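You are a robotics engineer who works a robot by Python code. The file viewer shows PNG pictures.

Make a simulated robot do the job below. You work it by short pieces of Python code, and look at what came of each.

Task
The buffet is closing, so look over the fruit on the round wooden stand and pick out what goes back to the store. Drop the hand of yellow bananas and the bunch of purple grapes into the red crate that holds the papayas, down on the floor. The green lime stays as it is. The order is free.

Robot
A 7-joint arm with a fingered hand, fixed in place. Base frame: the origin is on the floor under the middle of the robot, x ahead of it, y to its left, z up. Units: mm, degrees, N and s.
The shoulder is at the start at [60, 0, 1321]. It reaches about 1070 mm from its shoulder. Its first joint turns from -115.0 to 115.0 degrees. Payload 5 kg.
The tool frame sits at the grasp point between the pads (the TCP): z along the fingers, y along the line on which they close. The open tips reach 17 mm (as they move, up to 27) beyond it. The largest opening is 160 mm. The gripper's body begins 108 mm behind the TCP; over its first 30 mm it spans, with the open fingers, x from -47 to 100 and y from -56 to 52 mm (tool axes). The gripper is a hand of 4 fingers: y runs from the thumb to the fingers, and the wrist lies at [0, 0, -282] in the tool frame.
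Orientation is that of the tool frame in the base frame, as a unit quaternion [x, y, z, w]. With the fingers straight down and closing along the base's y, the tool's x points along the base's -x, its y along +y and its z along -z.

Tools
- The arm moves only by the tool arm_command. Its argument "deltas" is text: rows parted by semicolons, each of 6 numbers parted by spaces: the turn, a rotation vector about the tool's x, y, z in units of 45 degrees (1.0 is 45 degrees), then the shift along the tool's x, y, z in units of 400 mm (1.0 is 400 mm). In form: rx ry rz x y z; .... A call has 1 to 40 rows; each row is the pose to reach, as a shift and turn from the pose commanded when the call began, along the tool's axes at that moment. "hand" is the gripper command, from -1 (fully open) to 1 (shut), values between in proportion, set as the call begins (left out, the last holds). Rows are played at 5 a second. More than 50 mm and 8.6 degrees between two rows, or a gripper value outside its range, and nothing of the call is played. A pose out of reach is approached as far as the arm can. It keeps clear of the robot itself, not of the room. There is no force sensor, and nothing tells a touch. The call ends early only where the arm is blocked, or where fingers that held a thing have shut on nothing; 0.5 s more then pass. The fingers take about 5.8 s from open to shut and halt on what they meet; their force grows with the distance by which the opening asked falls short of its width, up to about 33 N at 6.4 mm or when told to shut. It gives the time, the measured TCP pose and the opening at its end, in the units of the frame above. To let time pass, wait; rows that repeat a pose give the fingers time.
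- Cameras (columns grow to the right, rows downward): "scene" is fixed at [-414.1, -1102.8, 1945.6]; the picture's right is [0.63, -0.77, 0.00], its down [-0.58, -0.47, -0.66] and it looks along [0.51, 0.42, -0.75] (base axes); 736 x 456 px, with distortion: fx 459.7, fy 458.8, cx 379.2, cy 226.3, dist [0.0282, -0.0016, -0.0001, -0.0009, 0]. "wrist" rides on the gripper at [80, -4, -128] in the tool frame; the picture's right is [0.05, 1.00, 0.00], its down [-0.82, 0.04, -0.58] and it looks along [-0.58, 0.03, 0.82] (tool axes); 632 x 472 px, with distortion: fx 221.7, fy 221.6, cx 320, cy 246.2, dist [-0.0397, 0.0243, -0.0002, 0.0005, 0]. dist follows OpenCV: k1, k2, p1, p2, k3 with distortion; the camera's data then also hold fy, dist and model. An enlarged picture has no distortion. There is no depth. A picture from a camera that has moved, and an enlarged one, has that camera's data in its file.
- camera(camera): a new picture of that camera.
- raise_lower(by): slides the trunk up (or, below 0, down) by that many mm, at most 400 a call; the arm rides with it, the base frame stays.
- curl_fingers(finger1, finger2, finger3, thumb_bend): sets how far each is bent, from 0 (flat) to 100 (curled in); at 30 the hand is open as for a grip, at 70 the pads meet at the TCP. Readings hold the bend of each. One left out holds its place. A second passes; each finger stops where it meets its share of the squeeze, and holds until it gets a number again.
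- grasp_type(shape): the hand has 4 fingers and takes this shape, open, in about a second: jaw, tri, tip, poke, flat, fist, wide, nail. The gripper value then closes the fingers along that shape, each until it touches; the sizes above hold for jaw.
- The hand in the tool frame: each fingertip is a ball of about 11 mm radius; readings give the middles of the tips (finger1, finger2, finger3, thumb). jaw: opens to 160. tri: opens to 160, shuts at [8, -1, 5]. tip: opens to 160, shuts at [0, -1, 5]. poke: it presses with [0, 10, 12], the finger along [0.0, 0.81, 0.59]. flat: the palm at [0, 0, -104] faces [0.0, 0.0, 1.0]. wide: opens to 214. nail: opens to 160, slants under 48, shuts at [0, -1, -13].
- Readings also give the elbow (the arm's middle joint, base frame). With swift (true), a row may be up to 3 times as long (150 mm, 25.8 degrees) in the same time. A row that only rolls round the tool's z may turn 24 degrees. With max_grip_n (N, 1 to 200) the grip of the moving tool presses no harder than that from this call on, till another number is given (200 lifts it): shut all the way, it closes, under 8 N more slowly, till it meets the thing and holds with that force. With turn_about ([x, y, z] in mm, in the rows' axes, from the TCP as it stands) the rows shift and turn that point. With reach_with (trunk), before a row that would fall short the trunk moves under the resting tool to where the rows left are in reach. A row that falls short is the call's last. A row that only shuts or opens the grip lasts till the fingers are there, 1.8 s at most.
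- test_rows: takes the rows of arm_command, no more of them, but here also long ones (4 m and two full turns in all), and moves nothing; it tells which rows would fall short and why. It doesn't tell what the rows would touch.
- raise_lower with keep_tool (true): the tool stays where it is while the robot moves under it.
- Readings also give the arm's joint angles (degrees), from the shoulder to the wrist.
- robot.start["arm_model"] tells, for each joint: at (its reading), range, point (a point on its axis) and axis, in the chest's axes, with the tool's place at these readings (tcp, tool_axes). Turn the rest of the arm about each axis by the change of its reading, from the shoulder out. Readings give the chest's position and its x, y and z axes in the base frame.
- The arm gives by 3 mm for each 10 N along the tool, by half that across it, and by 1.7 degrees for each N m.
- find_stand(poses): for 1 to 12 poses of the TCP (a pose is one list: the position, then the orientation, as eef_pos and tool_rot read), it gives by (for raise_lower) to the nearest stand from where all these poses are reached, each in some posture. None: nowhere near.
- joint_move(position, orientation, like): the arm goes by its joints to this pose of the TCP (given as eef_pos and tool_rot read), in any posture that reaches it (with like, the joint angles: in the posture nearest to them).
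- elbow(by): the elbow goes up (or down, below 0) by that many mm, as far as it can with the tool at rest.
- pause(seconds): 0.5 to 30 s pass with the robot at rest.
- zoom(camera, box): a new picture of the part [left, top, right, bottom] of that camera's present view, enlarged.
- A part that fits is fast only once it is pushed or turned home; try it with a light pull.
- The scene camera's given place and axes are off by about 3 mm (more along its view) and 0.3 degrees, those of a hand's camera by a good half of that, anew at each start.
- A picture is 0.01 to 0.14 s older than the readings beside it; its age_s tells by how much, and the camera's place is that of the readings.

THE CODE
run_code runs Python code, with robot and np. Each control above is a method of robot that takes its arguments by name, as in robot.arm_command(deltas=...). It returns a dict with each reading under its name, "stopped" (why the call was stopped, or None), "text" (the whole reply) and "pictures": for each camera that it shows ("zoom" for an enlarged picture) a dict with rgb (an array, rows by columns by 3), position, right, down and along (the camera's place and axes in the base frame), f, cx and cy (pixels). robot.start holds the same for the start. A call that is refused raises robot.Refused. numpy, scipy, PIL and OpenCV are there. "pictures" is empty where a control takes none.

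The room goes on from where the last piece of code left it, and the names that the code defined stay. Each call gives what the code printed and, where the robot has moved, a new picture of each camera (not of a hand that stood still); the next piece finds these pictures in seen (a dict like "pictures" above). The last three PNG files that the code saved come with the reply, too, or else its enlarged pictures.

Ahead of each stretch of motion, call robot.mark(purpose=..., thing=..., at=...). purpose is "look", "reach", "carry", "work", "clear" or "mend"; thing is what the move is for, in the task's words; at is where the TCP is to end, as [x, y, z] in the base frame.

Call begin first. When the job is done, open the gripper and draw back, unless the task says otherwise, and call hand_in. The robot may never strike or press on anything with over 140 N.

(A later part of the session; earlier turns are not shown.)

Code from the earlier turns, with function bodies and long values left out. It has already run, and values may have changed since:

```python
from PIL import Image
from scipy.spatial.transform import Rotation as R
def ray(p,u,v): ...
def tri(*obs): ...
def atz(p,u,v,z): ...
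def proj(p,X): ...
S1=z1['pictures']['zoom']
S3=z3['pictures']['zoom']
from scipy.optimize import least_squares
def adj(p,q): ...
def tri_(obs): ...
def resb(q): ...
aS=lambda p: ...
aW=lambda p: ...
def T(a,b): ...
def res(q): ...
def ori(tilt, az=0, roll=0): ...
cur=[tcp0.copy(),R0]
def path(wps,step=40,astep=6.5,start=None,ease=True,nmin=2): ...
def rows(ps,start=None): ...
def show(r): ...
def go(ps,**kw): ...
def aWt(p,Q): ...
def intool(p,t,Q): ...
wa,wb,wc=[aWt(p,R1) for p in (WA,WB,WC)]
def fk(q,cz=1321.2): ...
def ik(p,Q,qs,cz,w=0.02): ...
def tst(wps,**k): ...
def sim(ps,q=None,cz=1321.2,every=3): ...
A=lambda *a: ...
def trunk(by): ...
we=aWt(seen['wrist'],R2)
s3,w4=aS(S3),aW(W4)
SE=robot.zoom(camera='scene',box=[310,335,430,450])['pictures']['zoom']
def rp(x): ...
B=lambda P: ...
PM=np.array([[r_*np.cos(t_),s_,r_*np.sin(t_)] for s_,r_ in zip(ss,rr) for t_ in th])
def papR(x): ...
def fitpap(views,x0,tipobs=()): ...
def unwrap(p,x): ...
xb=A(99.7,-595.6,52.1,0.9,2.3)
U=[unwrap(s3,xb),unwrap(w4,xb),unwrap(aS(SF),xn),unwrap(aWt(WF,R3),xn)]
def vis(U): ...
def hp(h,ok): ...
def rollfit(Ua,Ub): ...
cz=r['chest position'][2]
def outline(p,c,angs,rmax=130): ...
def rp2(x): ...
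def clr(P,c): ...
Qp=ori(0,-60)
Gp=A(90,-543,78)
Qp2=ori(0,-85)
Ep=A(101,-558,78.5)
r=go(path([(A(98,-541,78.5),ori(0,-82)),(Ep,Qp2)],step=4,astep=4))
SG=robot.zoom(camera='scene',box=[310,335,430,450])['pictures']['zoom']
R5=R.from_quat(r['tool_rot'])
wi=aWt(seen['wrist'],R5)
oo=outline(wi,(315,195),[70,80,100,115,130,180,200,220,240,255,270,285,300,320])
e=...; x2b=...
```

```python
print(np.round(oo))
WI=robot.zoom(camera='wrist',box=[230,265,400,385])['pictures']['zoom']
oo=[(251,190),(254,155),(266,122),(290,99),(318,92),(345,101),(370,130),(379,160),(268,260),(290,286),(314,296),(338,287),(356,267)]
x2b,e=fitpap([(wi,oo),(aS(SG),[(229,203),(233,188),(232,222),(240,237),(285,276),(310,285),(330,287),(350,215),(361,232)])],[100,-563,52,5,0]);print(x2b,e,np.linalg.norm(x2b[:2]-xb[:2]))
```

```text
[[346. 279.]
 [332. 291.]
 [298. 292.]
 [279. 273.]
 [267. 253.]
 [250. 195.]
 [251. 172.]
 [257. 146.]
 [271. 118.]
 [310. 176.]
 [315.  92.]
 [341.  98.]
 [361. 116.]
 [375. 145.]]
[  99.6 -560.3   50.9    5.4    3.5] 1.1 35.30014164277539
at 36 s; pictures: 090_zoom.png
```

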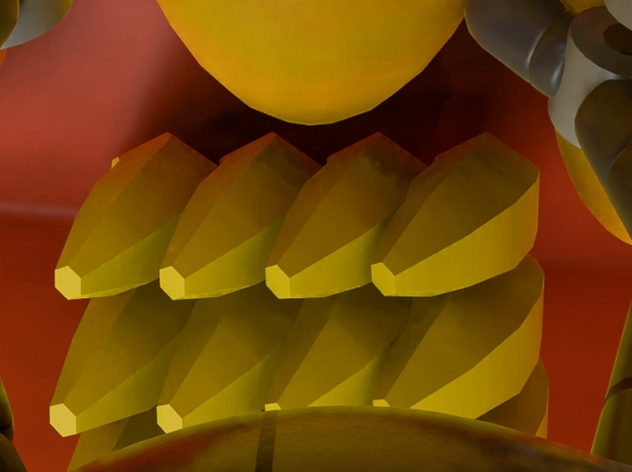

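```python
Ep=A(102,-571,80)
robot.mark(purpose='mend',thing='middle papaya that the bananas pushed askew',at=Ep.tolist())
r=go(path([(Ep,ori(0,-86))],step=4,astep=4))
SG=robot.zoom(camera='scene',box=[310,335,430,450])['pictures']['zoom']
```

```text
stopped None
clock 37.9
eef_pos [102.0, -571.8, 79.6]
tool_rot [0.682, 0.731, 0.002, 0.001]
finger_gap 66.2
bend [54.0, 54.0, 56.0, 52.0]
fingertips [[29.8, 42.4, 5.7], [-0.1, 43.1, 5.4], [-30.4, 39.8, 6.0], [0.3, -47.7, 4.5]]
joint angles [97.7, 97.1, 18.8, 61.6, 145.5, -32.1, 123.4]
elbow [22.5, -377.1, 697.7]
trunk travel left (down, up) [-390.0, 600.0]
at 38 s; pictures: scene, wrist, 092_zoom.png
```

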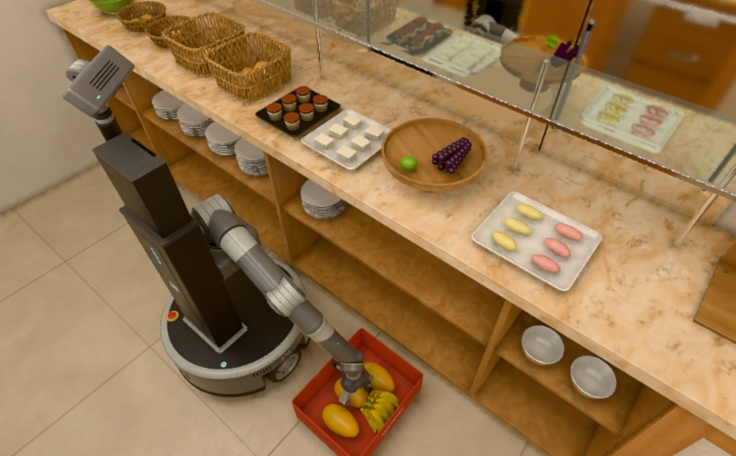

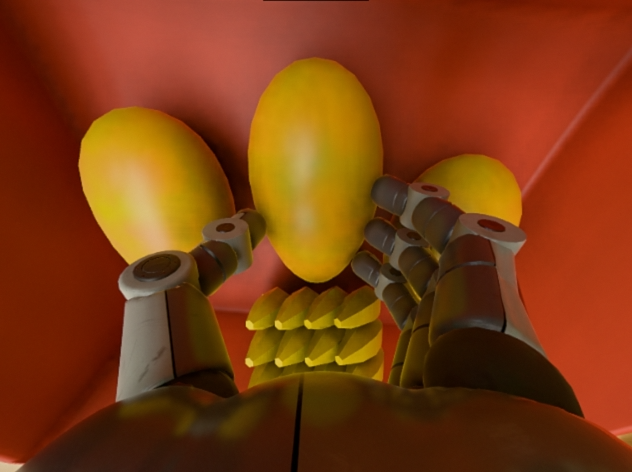

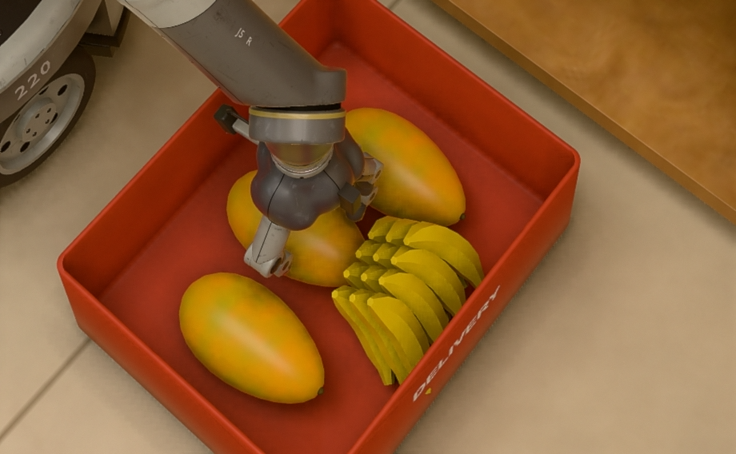

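```python
robot.mark(purpose='clear',thing='middle papaya',at=[102,-575,215])
r=go([(cur[0],cur[1])],hand=-0.2)
qn=np.array(r['joint angles'])
ps=tst([(A(102,-572,135),ori(0,-86)),(A(102,-575,215),ori(2,-88))],step=28);sim(ps,qn,cz)
r=go(ps)
SG=robot.zoom(camera='scene',box=[310,335,430,450])['pictures']['zoom']
```

```text
stopped None
clock 39.2
eef_pos [102.9, -571.8, 80.1]
tool_rot [0.682, 0.732, 0.001, 0.002]
finger_gap 95.2
bend [46.0, 46.0, 46.0, 47.0]
fingertips [[29.8, 59.2, 6.6], [0.3, 58.4, 6.4], [-30.0, 58.6, 5.7], [0.1, -60.4, 5.2]]
joint angles [97.6, 97.1, 18.6, 61.5, 145.3, -31.9, 123.4]
elbow [22.5, -377.1, 697.7]
trunk travel left (down, up) [-390.0, 600.0]
7 every row is in reach
   1 [ 102. -571.   89.] [ 98.  95.  18.  64. 145. -32. 124.] 0.0 [  22. -379.  707.]
   4 [ 102. -573.  160.] [ 98.  84.  17.  76. 145. -30. 127.] 0.0 [  17. -385.  781.]
   7 [ 102. -575.  215.] [ 98.  76.  17.  83. 146. -28. 129.] 0.0 [  16. -381.  836.]
stopped None
clock 41.1
eef_pos [103.5, -577.9, 216.2]
tool_rot [0.694, 0.72, -0.011, 0.013]
finger_gap 96.0
bend [46.0, 46.0, 46.0, 46.0]
fingertips [[29.8, 59.2, 6.6], [0.3, 58.4, 6.4], [-30.0, 58.6, 5.7], [0.1, -60.4, 5.2]]
joint angles [98.9, 76.5, 17.8, 83.4, 143.7, -29.1, 131.0]
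elbow [10.0, -383.2, 836.2]
trunk travel left (down, up) [-390.0, 600.0]
at 41 s; pictures: scene, wrist, 097_zoom.png
```

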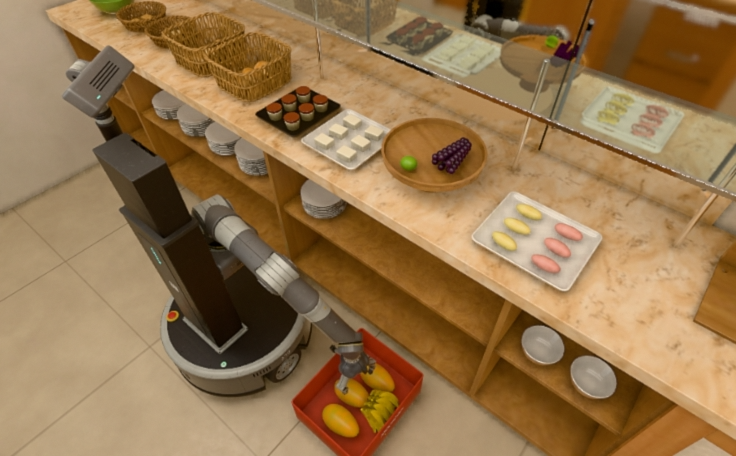

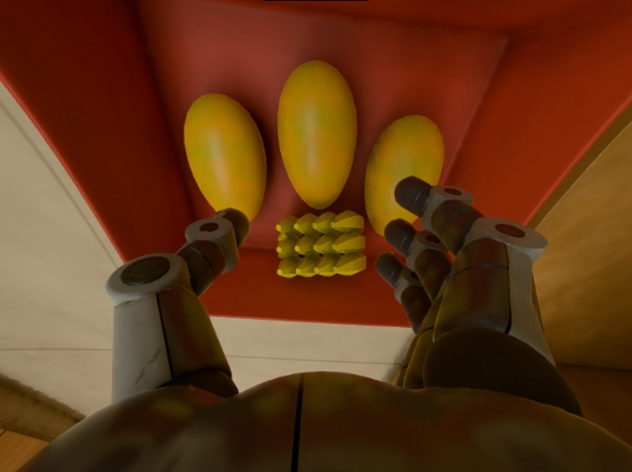

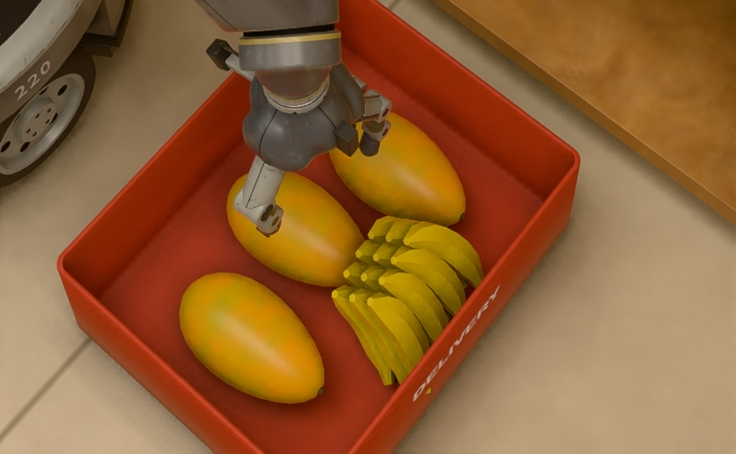

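```python
R6=R.from_quat(r['tool_rot']);wj=aWt(seen['wrist'],R6)
oo=outline(wj,(317,133),[0,25,50,70,110,130,155,180,205,230,250,270,290,310,335])
x2c,e=fitpap([(wj,oo),(aS(SG),[(227,207),(234,184),(232,228),(250,254),(285,276),(310,285),(330,287),(300,176),(330,195),(350,215),(361,232)])],[100,-563,52,5,0]);print(x2c,e,np.linalg.norm(x2c[:2]-xb[:2]))
print(rollfit(U[0],unwrap(wj,x2c)))
print('floor corner +x+y',tri((w4,417,383),(s3,374,110),(wj,508,37)))
for z in (10,18):print([atz(wj,u,v,z) for u,v in [(508,37),(380,21),(250,8),(160,90)]])
o3=outline(wj,(405,160),[180,200,220,240,260,280,300,320,340,0])
print(fitpap([(wj,o3),(s3,outline(S3,(421,210),range(0,360,30)))],[214,-596,52,2,0],[(we,431,81)]))
# grape model: first and last rings
print('ring',[tri((aS(S1),)+a_,(wc,)+b_) for a_,b_ in [((509,224),(400,402)),((483,204),(461,415)),((422,327),(264,120))]])
```

```text
[  99.5 -559.6   50.7    6.3    1.7] 1.8 36.000555551268924
[(np.float64(0.71), 8, 2), (np.float64(0.71), 8, 1), (np.float64(0.71), 7, 2), (np.float64(0.71), 7, 1)]
floor corner +x+y (array([ 300. , -436.9,   12.5]), [1.8, 1.1, 2.8])
[array([ 301.1, -439.3,   10. ]), array([ 158.1, -436.7,   10. ]), array([  20.2, -439.3,   10. ]), array([ -99.1, -519. ,   10. ])]
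[array([ 296.3, -440.5,   18. ]), array([ 156.7, -438.1,   18. ]), array([  22. , -440.6,   18. ]), array([ -94.3, -518.3,   18. ])]
(array([ 211.7, -597.5,   57. ,    3. ,    3.6]), np.float64(1.3))
ring [(array([ 624.9, -615.9, 1058.7]), [0.6, 0.6]), (array([ 629.3, -590. , 1061.1]), [0.4, 0.4]), (array([ 513.5, -617.4, 1035.7]), [1.5, 1.5])]
at 41 s; pictures: none, as the robot has not moved
```

```python
qn=np.array(r['joint angles'])
Qg=ori(35);zg=Qg.apply([0,0,1]);Gg=A(546,-602,1058);Pg=Gg-120*zg;print(Pg)
def wp_up(up):
    z0=cur[0][2]+up
    return [(A(104,-610,z0+70),ori(34,-90)),(A(120,-625,z0+200),ori(39,-50)),(A(175,-620,1080),ori(38,-15)),(A(320,-606,1185),Qg),(Pg,Qg)]
for up in (400,540):
    ps=tst([(p-[0,0,up],Q) for p,Q in wp_up(up)]+[(Gg-[0,0,up],Qg)],step=40,astep=6.5);sim(ps,qn,cz)
```

```text
[ 477.17082764 -602.         1156.29824531]
32 every row is in reach
   1 [ 102. -578.  219.] [ 98.  75.  16.  86. 142. -25. 132.] 0.0 [  19. -380.  843.]
   4 [ 103. -600.  255.] [ 76.  68. -11.  99. 143.  12. 132.] 0.0 [ 145. -363.  886.]
   7 [ 105. -614.  302.] [ 66.  67. -23. 109. 147.  37. 120.] 0.0 [ 199. -343.  896.]
   10 [ 112. -622.  359.] [ 74.  60. -21. 110. 121.  44. 115.] 0.0 [ 146. -342.  942.]
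   13 [ 123. -625.  434.] [ 78.  52. -22. 109.  93.  50. 118.] 0.0 [ 111. -322.  991.]
   16 [ 141. -623.  554.] [ 77.  41. -26. 105.  63.  60. 129.] 0.0 [ 108. -274. 1051.]
   19 [ 171. -620.  671.] [ 75.  34. -28.  95.  39.  77. 134.] 0.0 [ 106. -239. 1083.]
   22 [ 249. -612.  759.] [ 69.  30. -27.  85.  27.  87. 140.] 0.0 [ 125. -216. 1096.]
   25 [ 362. -604.  783.] [ 61.  33. -24.  76.  24.  89. 148.] 0.0 [ 162. -218. 1085.]
   28 [ 477. -602.  756.] [ 53.  39. -24.  69.  28.  82. 159.] 0.0 [ 211. -227. 1057.]
   31 [ 540. -602.  673.] [ 50.  47. -22.  67.  35.  73. 162.] 0.0 [ 248. -246. 1015.]
   32 [ 546. -602.  658.] [ 50.  49. -21.  67.  36.  71. 161.] 0.0 [ 252. -249. 1008.]
31 every row is in reach
   1 [ 102. -578.  219.] [ 98.  75.  16.  86. 142. -25. 132.] 0.0 [  19. -380.  843.]
   4 [ 103. -600.  254.] [ 76.  68. -11.  99. 143.  12. 133.] 0.0 [ 143. -364.  886.]
   7 [ 105. -613.  301.] [ 65.  67. -23. 109. 147.  37. 121.] 0.0 [ 201. -343.  895.]
   10 [ 111. -622.  361.] [ 73.  60. -22. 111. 122.  44. 115.] 0.0 [ 147. -341.  944.]
   13 [ 122. -625.  425.] [ 79.  53. -21. 109.  94.  50. 117.] 0.0 [ 110. -326.  985.]
   16 [ 147. -623.  492.] [ 79.  48. -23. 103.  67.  60. 122.] 0.0 [ 105. -308. 1012.]
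   19 [ 193. -618.  563.] [ 76.  44. -24.  95.  47.  71. 125.] 0.0 [ 116. -288. 1034.]
   22 [ 292. -608.  639.] [ 67.  39. -24.  89.  37.  76. 134.] 0.0 [ 153. -254. 1058.]
   25 [ 407. -603.  636.] [ 58.  43. -23.  83.  38.  73. 144.] 0.0 [ 201. -251. 1041.]
   28 [ 504. -602.  596.] [ 52.  50. -22.  75.  43.  67. 152.] 0.0 [ 247. -260. 1000.]
   31 [ 546. -602.  518.] [ 51.  59. -19.  70.  48.  61. 153.] 0.0 [ 272. -279.  947.]
at 41 s; pictures: scene, wrist
```

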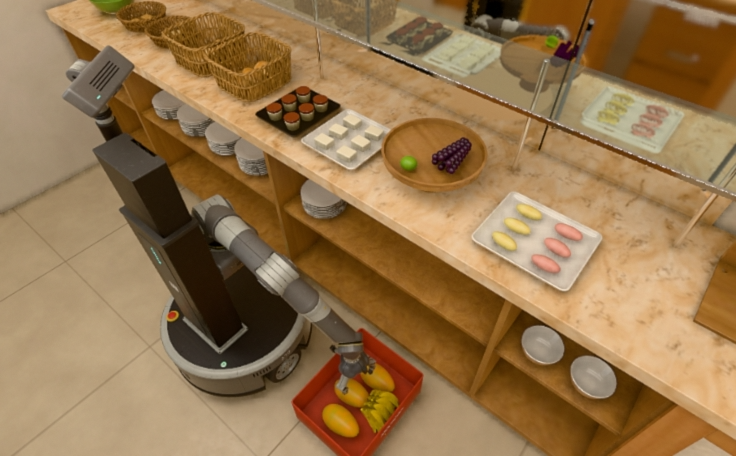

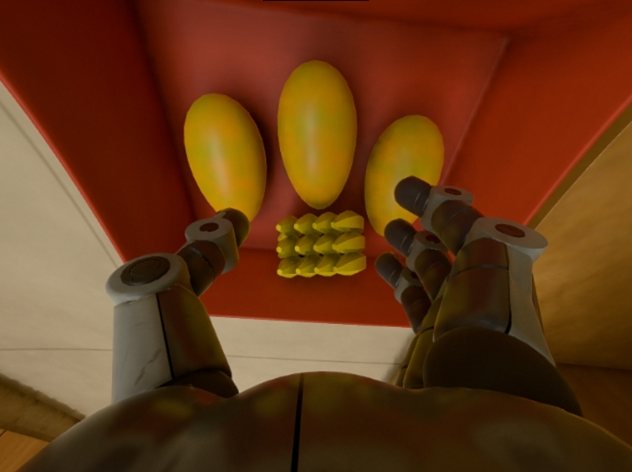

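```python
robot.mark(purpose='reach',thing='bunch of purple grapes',at=Gg.tolist())
r=trunk(400);show(r)
qn=np.array(r['joint angles']);cz=r['chest position'][2];z0=cur[0][2]
ps=tst([(A(104,-598,z0+55),ori(27,-90)),(A(122,-612,z0+190),ori(35,-48)),(A(178,-612,1070),ori(35,-12)),(A(320,-605,1175),Qg),(Pg,Qg)],step=40,astep=6.5);sim(ps,qn,cz)
t=robot.test_rows(deltas=rows(ps+[(Gg,Qg)]))['text'];print(t)
if t.startswith('every row') and r['stopped'] is None:
    r=go(ps,hand=-0.25)
```

```text
stopped None
clock 46.3
eef_pos [104.2, -577.0, 615.1]
tool_rot [0.694, 0.72, -0.011, 0.013]
finger_gap 96.0
bend [46.0, 46.0, 46.0, 46.0]
fingertips [[29.8, 59.2, 6.6], [0.3, 58.4, 6.4], [-30.0, 58.6, 5.7], [0.1, -60.4, 5.2]]
joint angles [98.6, 76.5, 17.5, 83.3, 144.2, -28.9, 130.6]
elbow [12.5, -383.4, 1236.6]
trunk travel left (down, up) [-790.0, 200.0]
28 every row is in reach
   1 [ 102. -578.  619.] [ 98.  75.  15.  86. 142. -24. 132.] 0.0 [  20. -380. 1244.]
   4 [ 103. -595.  657.] [ 75.  68. -11. 101. 145.  13. 132.] 0.0 [ 149. -362. 1289.]
   7 [ 107. -605.  706.] [ 74.  63. -16. 108. 135.  29. 121.] 0.0 [ 148. -351. 1320.]
   10 [ 116. -611.  766.] [ 83.  56. -12. 109. 110.  35. 117.] 0.0 [  96. -339. 1365.]
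   13 [ 129. -612.  851.] [ 85.  47. -14. 108.  79.  42. 126.] 0.0 [  79. -308. 1415.]
   16 [ 150. -612.  977.] [ 81.  37. -19. 103.  49.  59. 137.] 0.0 [  87. -259. 1468.]
   19 [ 186. -612. 1084.] [ 79.  32. -19.  92.  29.  77. 138.] 0.0 [  91. -233. 1489.]
   22 [ 282. -607. 1166.] [ 73.  30. -17.  82.  21.  86. 145.] 0.0 [ 116. -217. 1497.]
   25 [ 392. -603. 1173.] [ 65.  33. -15.  75.  22.  83. 154.] 0.0 [ 156. -223. 1483.]
   28 [ 477. -602. 1156.] [ 58.  38. -15.  69.  24.  79. 162.] 0.0 [ 193. -234. 1460.]
every row is in reach
fingertips at the last pose, as now bent (base frame): [[527.0, -544.0, 1036.0], [551.0, -545.0, 1054.0], [575.0, -545.0, 1071.0], [550.0, -663.0, 1055.0]]
stopped None
clock 52.4
eef_pos [479.4, -602.4, 1159.0]
tool_rot [0.001, 0.954, -0.001, 0.299]
finger_gap 98.5
bend [45.0, 45.0, 45.0, 46.0]
fingertips [[30.3, 59.9, 7.7], [0.5, 59.1, 5.8], [-30.4, 60.7, 6.0], [0.3, -62.0, 5.0]]
joint angles [55.3, 38.8, -19.2, 68.8, 25.7, 80.3, 161.3]
elbow [205.5, -231.4, 1460.2]
trunk travel left (down, up) [-790.0, 200.0]
at 52 s; pictures: scene, wrist
```

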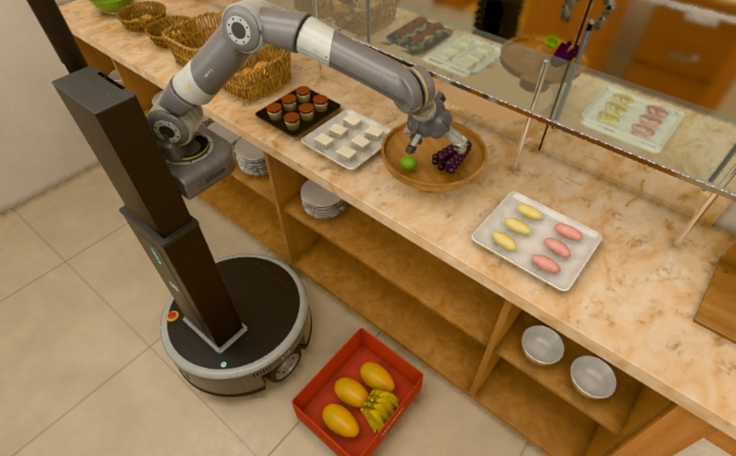

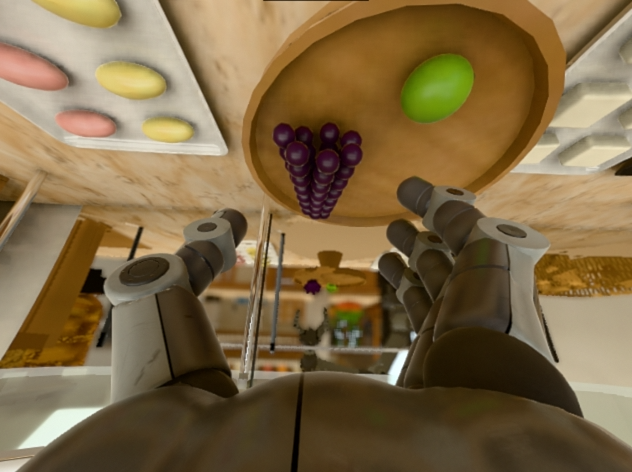

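```python
R7=R.from_quat(r['tool_rot']);wk=aWt(seen['wrist'],R7)
ring=[tri((aS(S1),)+a_,(wc,)+b_,(wk,)+c_) for a_,b_,c_ in [((427,301),(192,167),(297,153)),((395,277),(301,195),(328,161)),((368,275),(394,176),(351,155)),((436,331),(152,98),(284,135)),((393,318),(347,108),(330,133)),((368,294),(412,133),(351,141)),((422,327),(264,120),(303,136))]]
print(ring)
print('far',tri((aS(S1),497,210),(wc,426,420),(wk,315,214)))
print('lime',tri((aS(S1),260,301),(wk,437,89)))
WK=robot.zoom(camera='wrist',box=[250,110,390,230])['pictures']['zoom']
SK=robot.zoom(camera='scene',box=[310,335,430,450])['pictures']['zoom']
```

```text
[(array([ 502.5, -623.2, 1069.7]), [0.6, 0.5, 0.3]), (array([ 504.9, -594.2, 1074.5]), [0.9, 0.4, 0.5]), (array([ 507.3, -571.6, 1063.1]), [1.5, 0.4, 1.1]), (array([ 498.8, -635.9, 1051.5]), [0.5, 0.4, 0.9]), (array([ 513.1, -592.7, 1030.7]), [1.4, 0.7, 1.0]), (array([ 511.1, -570.9, 1042.1]), [1.0, 0.2, 0.8]), (array([ 513.7, -618.2, 1036.1]), [2.1, 1.2, 1.6])]
far (array([ 625.7, -604. , 1065.9]), [1.3, 1.3, 0.2])
lime (array([ 462.2, -509. , 1033. ]), [0.9, 0.9])
at 52 s; pictures: 107_zoom.png, 108_zoom.png
```

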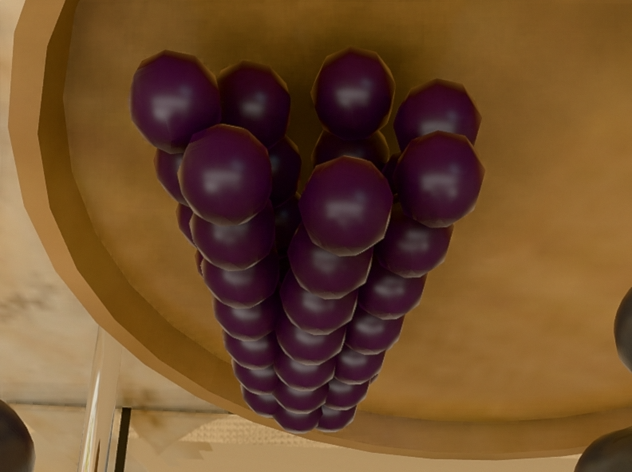

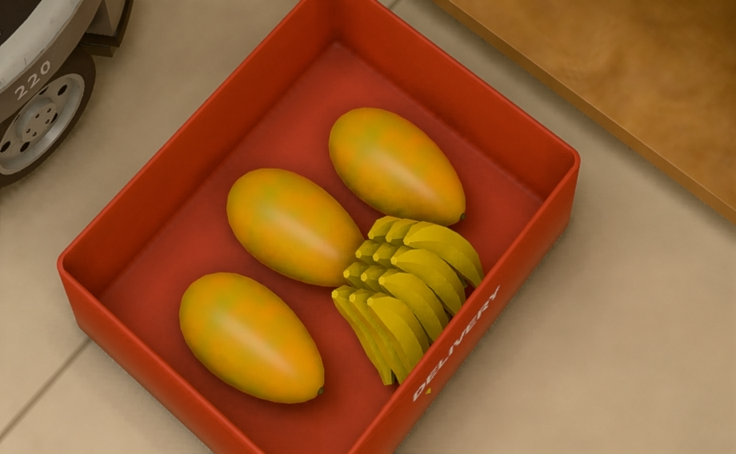

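```python
Gg=A(546,-602.5,1058)
robot.mark(purpose='reach',thing='bunch of purple grapes',at=Gg.tolist())
r=go(path([(Gg,Qg)],step=24))
if r['stopped'] is None and np.linalg.norm(np.array(r['eef_pos'])-Gg)<5:
    r=go([(cur[0],cur[1])],hand=1,max_grip_n=16)
SL=robot.zoom(camera='scene',box=[380,80,510,205])['pictures']['zoom']
```

```text
stopped None
clock 54.5
eef_pos [548.8, -606.6, 1057.7]
tool_rot [0.001, 0.954, 0.0, 0.299]
finger_gap 98.5
bend [45.0, 45.0, 45.0, 46.0]
fingertips [[30.3, 59.9, 7.7], [0.5, 59.1, 5.8], [-30.4, 60.7, 6.0], [0.3, -62.0, 5.0]]
joint angles [52.8, 48.5, -15.9, 66.3, 32.1, 69.2, 164.5]
elbow [239.2, -255.8, 1411.8]
trunk travel left (down, up) [-790.0, 200.0]
stopped None
clock 57.2
eef_pos [548.3, -605.5, 1057.6]
tool_rot [0.001, 0.954, 0.0, 0.299]
finger_gap 58.9
bend [53.0, 55.0, 57.0, 55.0]
fingertips [[30.5, 43.9, 6.3], [-0.2, 40.2, 6.1], [-29.9, 36.7, 6.5], [-0.6, -42.0, 3.6]]
joint angles [52.8, 48.6, -15.9, 66.2, 32.1, 69.2, 164.5]
elbow [240.4, -261.6, 1410.3]
trunk travel left (down, up) [-790.0, 200.0]
at 57 s; pictures: scene, wrist, 111_zoom.png
```

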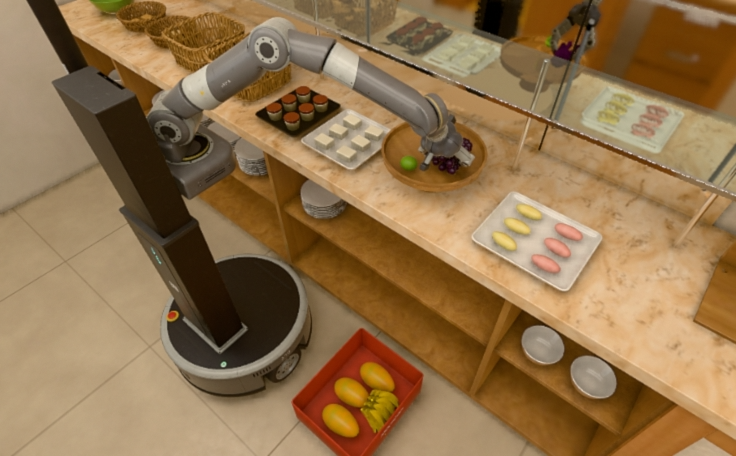

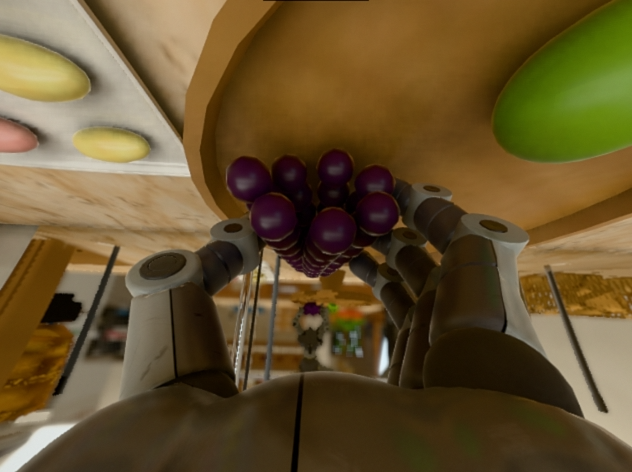

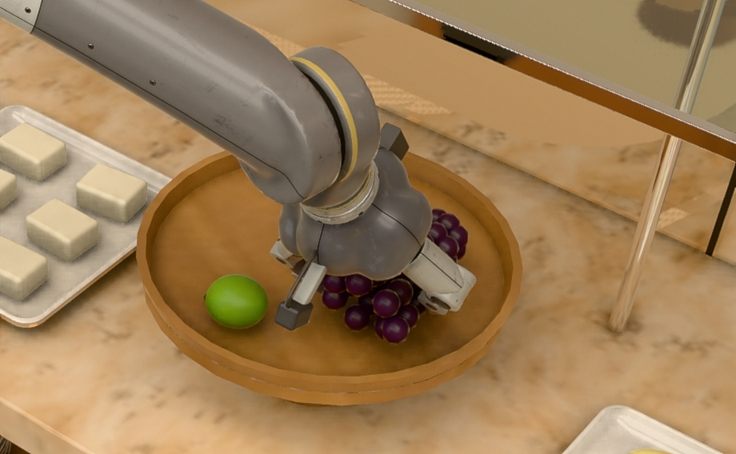

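```python
tG=np.array(r['eef_pos']);RG_=R.from_quat(r['tool_rot']);wl=aWt(seen['wrist'],RG_);WLrgb=seen['wrist']['rgb']
ringP=np.array([x[0] for x in ring]);rc=ringP.mean(0)
far=A(628,-603,1052)
GM=np.vstack([rc+(far-rc)*k/6+(ringP-rc)*(1-0.5*k/6) for k in range(7)]);gc=rc+(far-rc)*0.42
im3=np.array([(273,216),(332,230),(378,213),(249,179),(336,167),(375,183),(289,172)],float)
s=least_squares(lambda x:np.r_[(proj(wl,R.from_rotvec(np.radians(x[:3])).apply(ringP-gc)+gc+x[3:])-im3).ravel(),x[:3]/2,x[3:]/2],np.zeros(6));print(s.x.round(1),np.abs(s.fun).max())
GMt=RG_.inv().apply(R.from_rotvec(np.radians(s.x[:3])).apply(GM-gc)+gc+s.x[3:]-tG);gct=RG_.inv().apply(gc+s.x[3:]-tG);print(gct,rc,gc)
from scipy.spatial import cKDTree
Pap=np.vstack([R.from_euler('z',5,degrees=True).apply(PM)+[-14,-596,52],papR(x2c).apply(PM)+[99.5,-559.6,52],R.from_euler('z',3,degrees=True).apply(PM)+[213,-597,52]]);KT=cKDTree(Pap)
def wall(P):
    d=np.minimum.reduce([P[:,0]+98,300-P[:,0],-437-P[:,1],P[:,1]+755]);dz=P[:,2]-161
    out=np.where(dz>0,np.hypot(np.clip(d,0,None),dz),d);return np.minimum(out,P[:,2]-12)
def handS(op):
    S_=[]
    for x,y in ((30,44),(0,40),(-30,37),(0,-42)):
        sg=np.sign(y);S_+=[(x,y+sg*op,6,11.5),(x,y+sg*(op+5),10,9),(x,y+sg*(14+op*.8),-13,15),(x,sg*(64+op*.5),-32,13),(x,sg*(73+op*.3),-52,17)]
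    S_+=[(88,-2,-134,20),(0,0,-135,58)]
    return np.array(S_,float)
def ev(p,Q):
    G=Q.apply(GMt)+p;cg=min(wall(G).min(),KT.query(G)[0].min())-11.5;ch=[]
    for op in (0,12):
        H=handS(op);P=Q.apply(H[:,:3])+p;ch.append((np.minimum(wall(P),KT.query(P)[0])-H[:,3]).min())
    return cg,min(ch),Q.apply(gct)+p,G
# resting pockets on the floor
best=[]
for yaw in list(range(-20,21,4))+list(range(160,201,4)):
    G0=R.from_euler('z',yaw,degrees=True).apply(GM-gc)
    for x in range(-50,260,4):
        for y in list(range(-500,-465,2))+list(range(-726,-700,2)):
            G=G0+[x,y,47];d=np.minimum.reduce([G[:,0]+98,300-G[:,0],-437-G[:,1],G[:,1]+755]).min()
            if y<-600 and ((G[:,0]>40)&(G[:,0]<185)).any():continue
            if d>8:best.append((round(min(d,KT.query(G)[0].min())-11.5,1),x,y,yaw))
best.sort(reverse=True)
for name,f in (('c0',lambda b:b[1]<60 and b[2]>-600 and b[3]<90),('c180',lambda b:b[1]<60 and b[2]>-600 and b[3]>90),('d0',lambda b:b[1]>60 and b[2]>-600 and b[3]<90),('d180',lambda b:b[1]>60 and b[2]>-600 and b[3]>90),('a',lambda b:b[2]<-600)):
    print(name,[b for b in best if f(b)][:2])
```

```text
[ 0.3  0.6  1.1  0.6 -3.2  0.4] 1.8013881996632222
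[-5.63843821  0.54697064  9.89879489] [ 507.34285714 -600.95714286 1052.52857143] [ 558.01885714 -601.81514286 1052.30657143]
c0 [(np.float64(1.4), -30, -474, 8), (np.float64(1.0), -26, -474, 8)]
c180 [(np.float64(1.3), -6, -478, 172), (np.float64(-0.1), -6, -476, 172)]
d0 [(np.float64(0.6), 214, -474, 8), (np.float64(0.5), 206, -474, 8)]
d180 [(np.float64(1.8), 222, -478, 172), (np.float64(1.0), 226, -480, 176)]
a [(np.float64(-9.1), -34, -704, 8), (np.float64(-9.4), -34, -702, 8)]
at 57 s; pictures: none, as the robot has not moved
```

```python
res_=[]
for roll in (10,20,30,40):
  for tilt in (-20,-10,0,10,20):
    for az in (0,8,16):
      Q=ori(tilt,az,roll);bb=None
      for x in (-34,-24,-14):
        for y in range(-520,-474,4):
          for z in range(95,175,3):
            cg,ch,com,G=ev(A(x,y,z),Q)
            if cg>3 and ch>3:
                sc=com[2]+1.3*abs(com[1]+474)+0.3*abs(com[0]+20)
                if bb is None or sc<bb[0]:bb=(round(sc),roll,tilt,az,x,y,z,com.round().tolist(),round(G[:,2].min()-11.5),round(cg),round(ch))
                break
      if bb:res_.append(bb)
for b_ in sorted(res_)[:25]:print(b_)
```

```text
(162, 40, 10, 0, -34, -496, 146, [-27.0, -490.0, 140.0], 93, 7, 4)
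(165, 40, 20, 8, -24, -496, 149, [-16.0, -490.0, 144.0], 106, 5, 4)
(166, 40, 0, 0, -34, -500, 146, [-28.0, -493.0, 139.0], 84, 3, 3)
(166, 40, 20, 0, -24, -488, 158, [-15.0, -483.0, 153.0], 115, 7, 3)
(168, 30, -10, 0, -34, -504, 143, [-30.0, -498.0, 134.0], 68, 9, 4)
(169, 20, -10, 0, -24, -508, 140, [-20.0, -504.0, 130.0], 61, 13, 3)
(169, 20, 0, 8, -24, -508, 140, [-19.0, -503.0, 131.0], 70, 17, 4)
(169, 20, 20, 16, -14, -508, 134, [-6.0, -503.0, 127.0], 87, 14, 3)
(169, 30, 0, 0, -24, -496, 155, [-18.0, -491.0, 147.0], 88, 6, 5)
(169, 30, 0, 8, -24, -504, 146, [-19.0, -498.0, 138.0], 79, 6, 3)
(169, 30, 20, 16, -24, -504, 143, [-17.0, -498.0, 137.0], 97, 6, 3)
(170, 20, 10, 16, -14, -508, 137, [-8.0, -503.0, 129.0], 78, 11, 3)
(170, 30, 10, 0, -24, -488, 164, [-17.0, -483.0, 157.0], 107, 4, 5)
(172, 20, 0, 0, -24, -488, 167, [-18.0, -484.0, 158.0], 97, 5, 4)
(173, 20, 0, 16, -24, -512, 140, [-20.0, -507.0, 131.0], 70, 14, 4)
(173, 30, -20, 0, -34, -508, 143, [-32.0, -502.0, 134.0], 61, 9, 5)
(173, 30, -10, 8, -24, -508, 146, [-21.0, -502.0, 137.0], 71, 6, 4)
(173, 30, 20, 0, -24, -484, 170, [-15.0, -480.0, 164.0], 124, 6, 6)
(174, 10, 10, 8, -24, -516, 131, [-17.0, -513.0, 122.0], 71, 6, 3)
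(174, 10, 20, 16, -24, -516, 131, [-16.0, -512.0, 124.0], 83, 12, 4)
(174, 20, -20, 0, -24, -512, 140, [-22.0, -508.0, 130.0], 54, 6, 4)
(174, 20, -10, 8, -24, -512, 140, [-21.0, -507.0, 130.0], 61, 13, 3)
(174, 20, 10, 0, -24, -484, 173, [-17.0, -480.0, 165.0], 114, 5, 5)
(174, 20, 10, 8, -24, -508, 143, [-17.0, -504.0, 135.0], 84, 19, 4)
(174, 30, 10, 8, -24, -504, 149, [-17.0, -498.0, 142.0], 92, 10, 3)
at 57 s; pictures: none, as the robot has not moved
```

```python
Qr=ori(0,3,35);Dg=A(-27,-500,149)
print([np.round(v) for v in ev(Dg,Qr)[:3]])
qn=np.array(r['joint angles']);cz=r['chest position'][2]
ps=tst([(A(532,-602.5,1095),Qg),(A(470,-602,1158),Qg),(A(320,-590,1165),ori(30,0,3)),(A(110,-545,1050),ori(14,2,18)),(Dg+[0,0,660],Qr)],step=36,astep=5.5);sim(ps,qn,cz)
t=robot.test_rows(deltas=rows(ps+[(Dg+[0,0,610],Qr),(Dg+[0,0,555],Qr)]))['text'];print(t)
if t.startswith('every row'):
    robot.mark(purpose='carry',thing='bunch of purple grapes',at=Dg.tolist())
    r=go(ps)
```

```text
[np.float64(3.0), np.float64(6.0), array([ -22., -494.,  141.])]
25 every row is in reach
   1 [ 543. -602. 1070.] [ 53.  47. -16.  67.  32.  70. 164.] 0.0 [ 237. -253. 1416.]
   4 [ 487. -602. 1151.] [ 56.  39. -18.  69.  26.  79. 162.] 0.0 [ 204. -233. 1455.]
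   7 [ 389. -597. 1164.] [ 61.  34. -19.  75.  20.  86. 155.] 0.0 [ 168. -223. 1479.]
   10 [ 286. -585. 1161.] [ 67.  32. -21.  77.  11.  95. 147.] 0.0 [ 138. -222. 1489.]
   13 [ 189. -566. 1115.] [ 72.  35. -22.  79.   1. 101. 139.] 0.0 [ 121. -242. 1478.]
   16 [ 110. -545. 1050.] [ 76.  40. -24.  81.  -5. 101. 134.] 0.0 [ 112. -270. 1454.]
   19 [  48. -527.  976.] [ 79.  48. -25.  80.  -9. 100. 130.] 0.0 [ 105. -307. 1413.]
   22 [  -1. -511.  883.] [ 81.  59. -25.  76. -11.  96. 130.] 0.0 [  98. -348. 1348.]
   25 [ -27. -500.  809.] [ 82.  69. -25.  71. -12.  95. 131.] 0.0 [  94. -372. 1284.]
every row is in reach
fingertips at the last pose, as now bent (base frame): [[-58.0, -463.0, 725.0], [-27.0, -465.0, 723.0], [3.0, -467.0, 720.0], [-24.0, -533.0, 677.0]]
stopped None
clock 62.7
eef_pos [-25.5, -501.4, 808.6]
tool_rot [-0.025, 0.953, 0.301, -0.008]
finger_gap 58.7
bend [54.0, 55.0, 57.0, 55.0]
fingertips [[29.8, 43.5, 6.2], [-0.2, 40.2, 6.1], [-29.9, 36.7, 6.5], [-0.6, -42.0, 3.6]]
joint angles [81.8, 69.3, -25.2, 70.9, -11.4, 94.4, 130.9]
elbow [95.4, -373.9, 1284.7]
trunk travel left (down, up) [-790.0, 200.0]
at 63 s; pictures: scene, wrist
```

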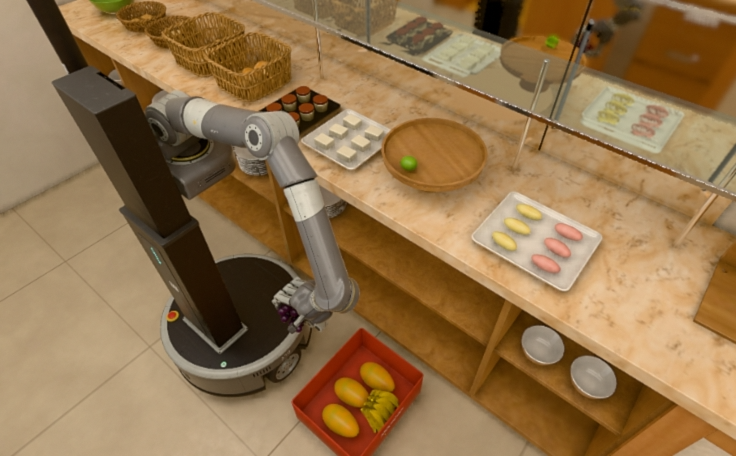

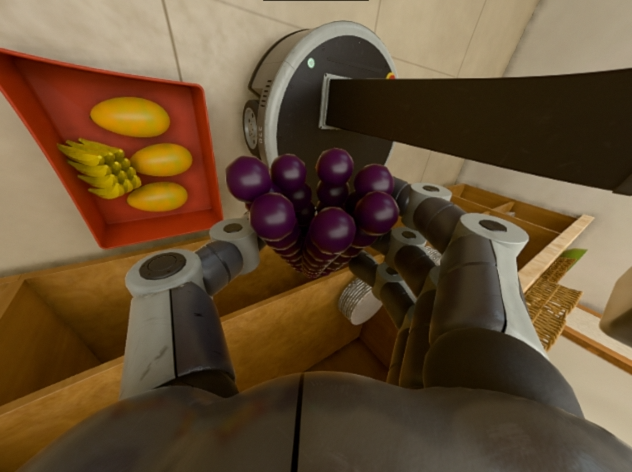

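```python
wm=aWt(seen['wrist'],R.from_quat(r['tool_rot']))
r=trunk(-400)
if r['stopped'] is None: r=trunk(-170)
show(r)
SM=robot.zoom(camera='scene',box=[280,325,430,456])['pictures']['zoom']
```

```text
stopped None
clock 71.2
eef_pos [-24.6, -499.9, 239.8]
tool_rot [-0.025, 0.953, 0.301, -0.008]
finger_gap 58.7
bend [54.0, 55.0, 57.0, 55.0]
fingertips [[29.8, 43.5, 6.2], [-0.2, 40.2, 6.1], [-29.9, 36.7, 6.5], [-0.6, -42.0, 3.6]]
joint angles [81.9, 69.0, -25.1, 71.2, -11.6, 94.4, 131.0]
elbow [96.0, -372.6, 713.1]
trunk travel left (down, up) [-220.0, 770.0]
at 71 s; pictures: scene, wrist, 119_zoom.png
```

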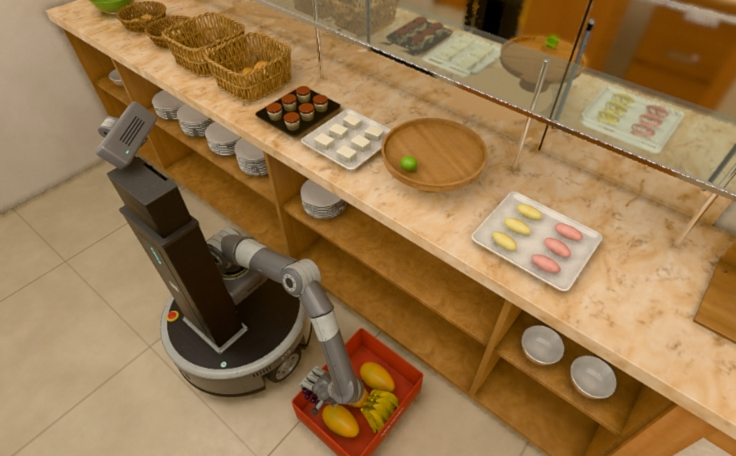

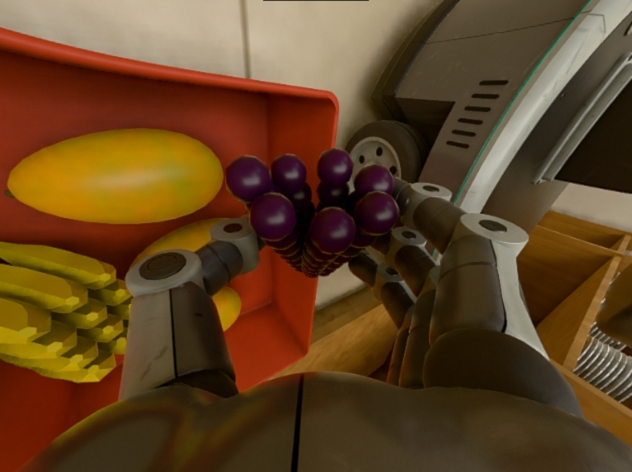

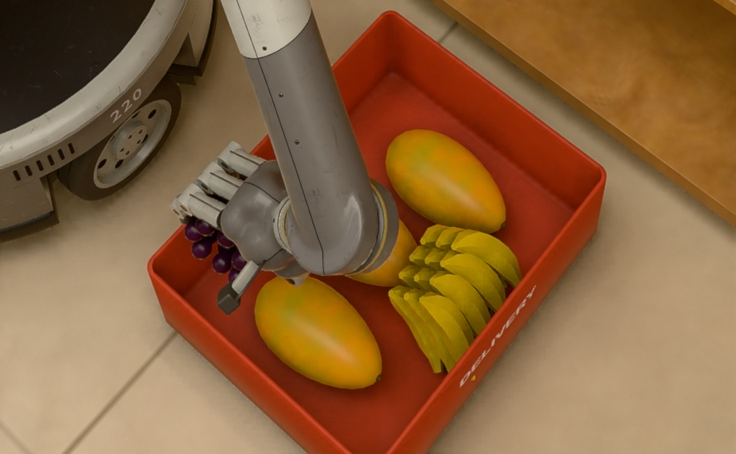

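```python
wn=aWt(seen['wrist'],R.from_quat(r['tool_rot']))
print('rim corner',tri((wn,335,96),(w4,459,62),(wm,201,86),(s3,157,285)))
print('near wall rim',[atz(wn,u,v,160) for u,v in [(333,120),(339,120),(314,300),(317,300)]],'end wall',[atz(wn,u,v,160) for u,v in [(250,88),(250,80),(100,64)]])
print('floor corner',tri((wn,272,150),(w4,447,66)))
x1b,e=fitpap([(wn,outline(wn,(130,176),[0,20,45,70,90,120,150,165,195,210,240,270,300,330,345])),(aS(SK),outline(SK,(251,338),range(0,360,30))),(wj,outline(wj,(225,150),[0,30,120,150,180,210,240,260,280,300,330]))],[-14,-596,52,5,0],[(wn,6,193)]);print(x1b,e)
```

```text
rim corner (array([-104.1, -429.8,  154.5]), [1.5, 0.5, 1.3, 2.3])
near wall rim [array([ -86.7, -433.9,  160. ]), array([ -87. , -426.7,  160. ]), array([ 153. , -432.3,  160. ]), array([ 156.3, -426.4,  160. ])] end wall [array([-103.6, -511.1,  160. ]), array([-108.2, -510.8,  160. ]), array([-104.6, -588. ,  160. ])]
floor corner (array([ -72.4, -449.6,   88. ]), [28.3, 28.3])
[ -14.4 -596.6   48.2    3.2   -0.7] 1.4
at 71 s; pictures: none, as the robot has not moved
```

```python
Dg=A(-31,-497,146)
print([np.round(v) for v in ev(Dg+[2,-2,0],Qr)[:3]])
robot.mark(purpose='carry',thing='bunch of purple grapes',at=Dg.tolist())
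r=go(path([(Dg,Qr)],step=22))
SM=robot.zoom(camera='scene',box=[280,325,430,456])['pictures']['zoom']
```

```text
[np.float64(2.0), np.float64(4.0), array([ -24., -493.,  138.])]
stopped None
clock 73.1
eef_pos [-29.1, -499.4, 145.8]
tool_rot [-0.024, 0.954, 0.299, -0.007]
finger_gap 58.3
bend [54.0, 56.0, 58.0, 55.0]
fingertips [[29.8, 43.5, 6.2], [-0.4, 38.9, 6.3], [-29.8, 34.7, 6.2], [0.0, -44.1, 4.6]]
joint angles [83.6, 80.1, -24.4, 63.6, -6.6, 89.6, 133.3]
elbow [89.2, -387.3, 640.5]
trunk travel left (down, up) [-220.0, 770.0]
at 73 s; pictures: scene, wrist, 122_zoom.png
```

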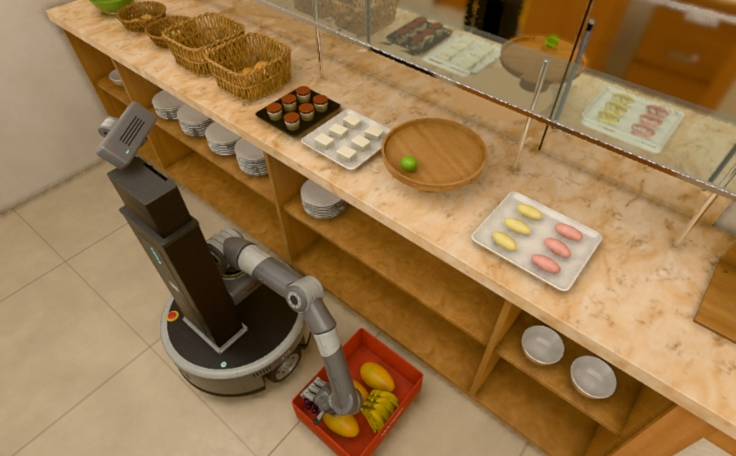

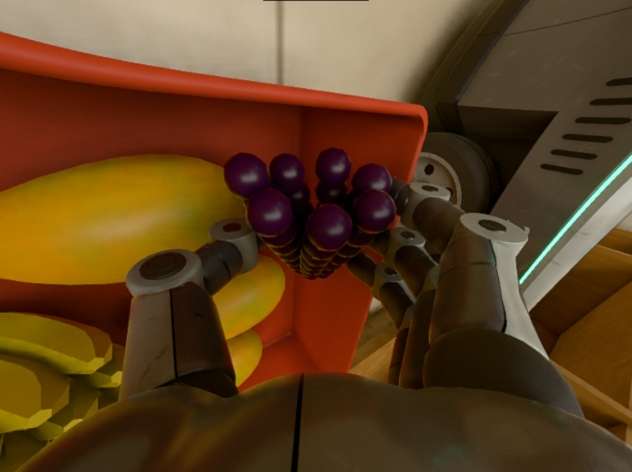

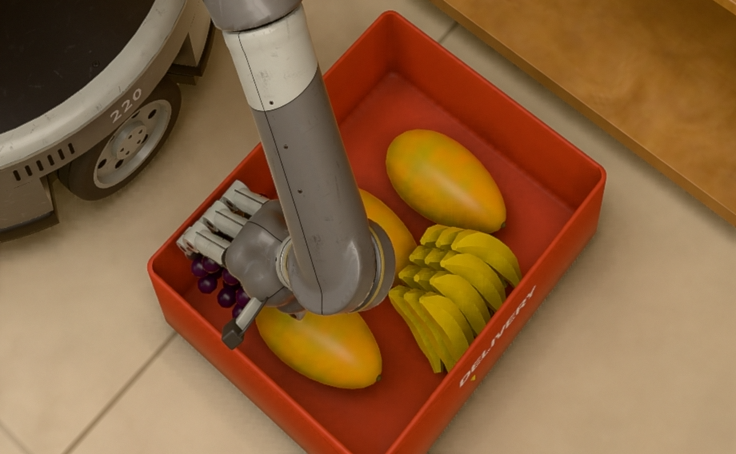

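```python
robot.mark(purpose='clear',thing='bunch of purple grapes',at=[-25,-540,380])
r=go([(cur[0],cur[1])],hand=-0.06)
SM=robot.zoom(camera='scene',box=[280,325,430,456])['pictures']['zoom']
```

```text
stopped None
clock 74.4
eef_pos [-29.6, -498.9, 144.7]
tool_rot [-0.025, 0.953, 0.301, -0.008]
finger_gap 85.8
bend [48.0, 49.0, 49.0, 48.0]
fingertips [[30.0, 53.3, 5.9], [-0.1, 52.4, 7.7], [-29.9, 51.4, 7.3], [0.0, -55.9, 3.9]]
joint angles [83.5, 80.2, -24.5, 63.6, -6.8, 89.8, 133.2]
elbow [87.0, -390.6, 640.7]
trunk travel left (down, up) [-220.0, 770.0]
at 74 s; pictures: scene, wrist, 125_zoom.png
```

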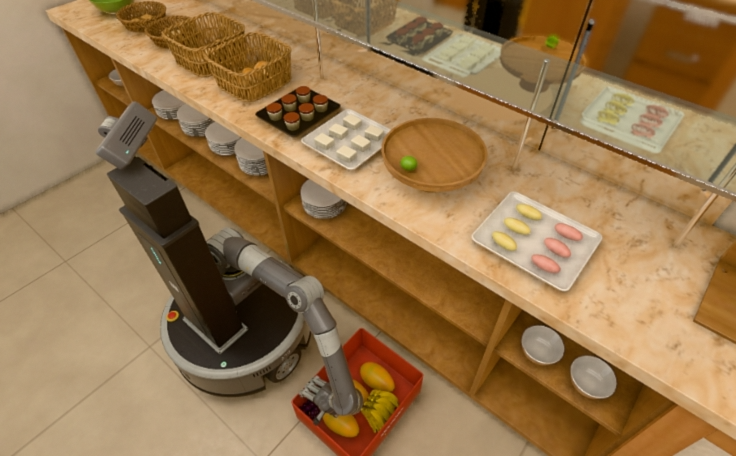

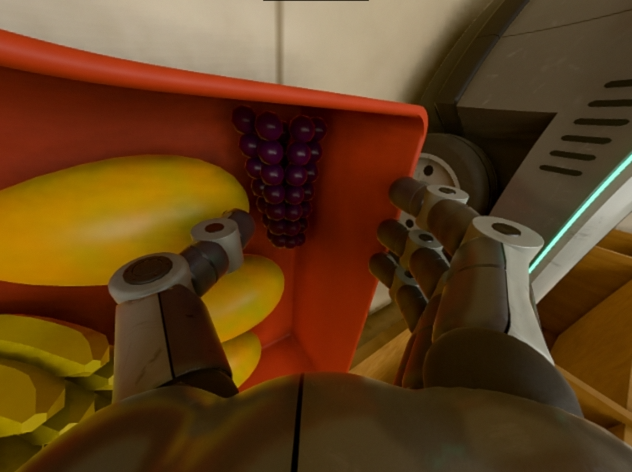

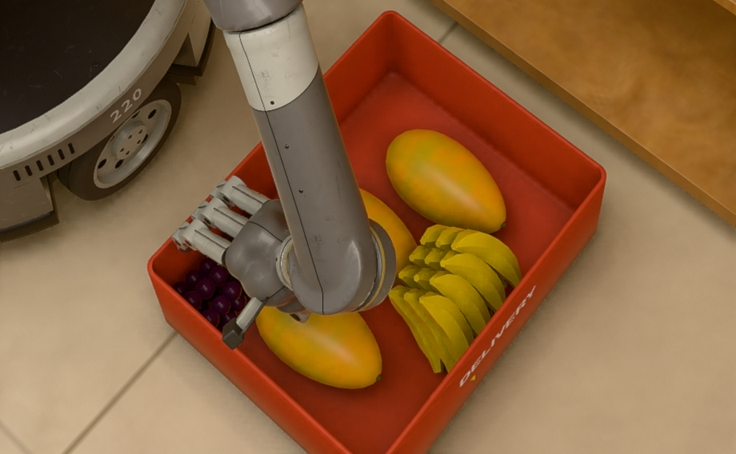

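```python
E=A(-25,-560,520)
ps=tst([(A(-31,-517,205),Qr),(E,ori(0,3,12))],step=40)
robot.mark(purpose='clear',thing='bunch of purple grapes',at=E.tolist())
r=go(ps,hand=-1)
SN=robot.zoom(camera='scene',box=[270,310,450,456])['pictures']['zoom']
SO=robot.zoom(camera='scene',box=[370,90,500,200])['pictures']['zoom']
```

```text
12 every row is in reach
stopped None
clock 77.2
eef_pos [-21.3, -562.2, 519.0]
tool_rot [-0.027, 0.994, 0.106, -0.002]
finger_gap 158.7
bend [30.0, 30.0, 30.0, 30.0]
fingertips [[30.6, 90.7, 5.7], [0.5, 89.2, 6.1], [-29.9, 90.8, 6.0], [0.1, -93.7, 3.5]]
joint angles [77.3, 36.8, -30.6, 79.2, -14.8, 96.3, 129.5]
elbow [99.8, -256.3, 899.3]
trunk travel left (down, up) [-220.0, 770.0]
at 77 s; pictures: scene, wrist, 129_zoom.png, 130_zoom.png
```

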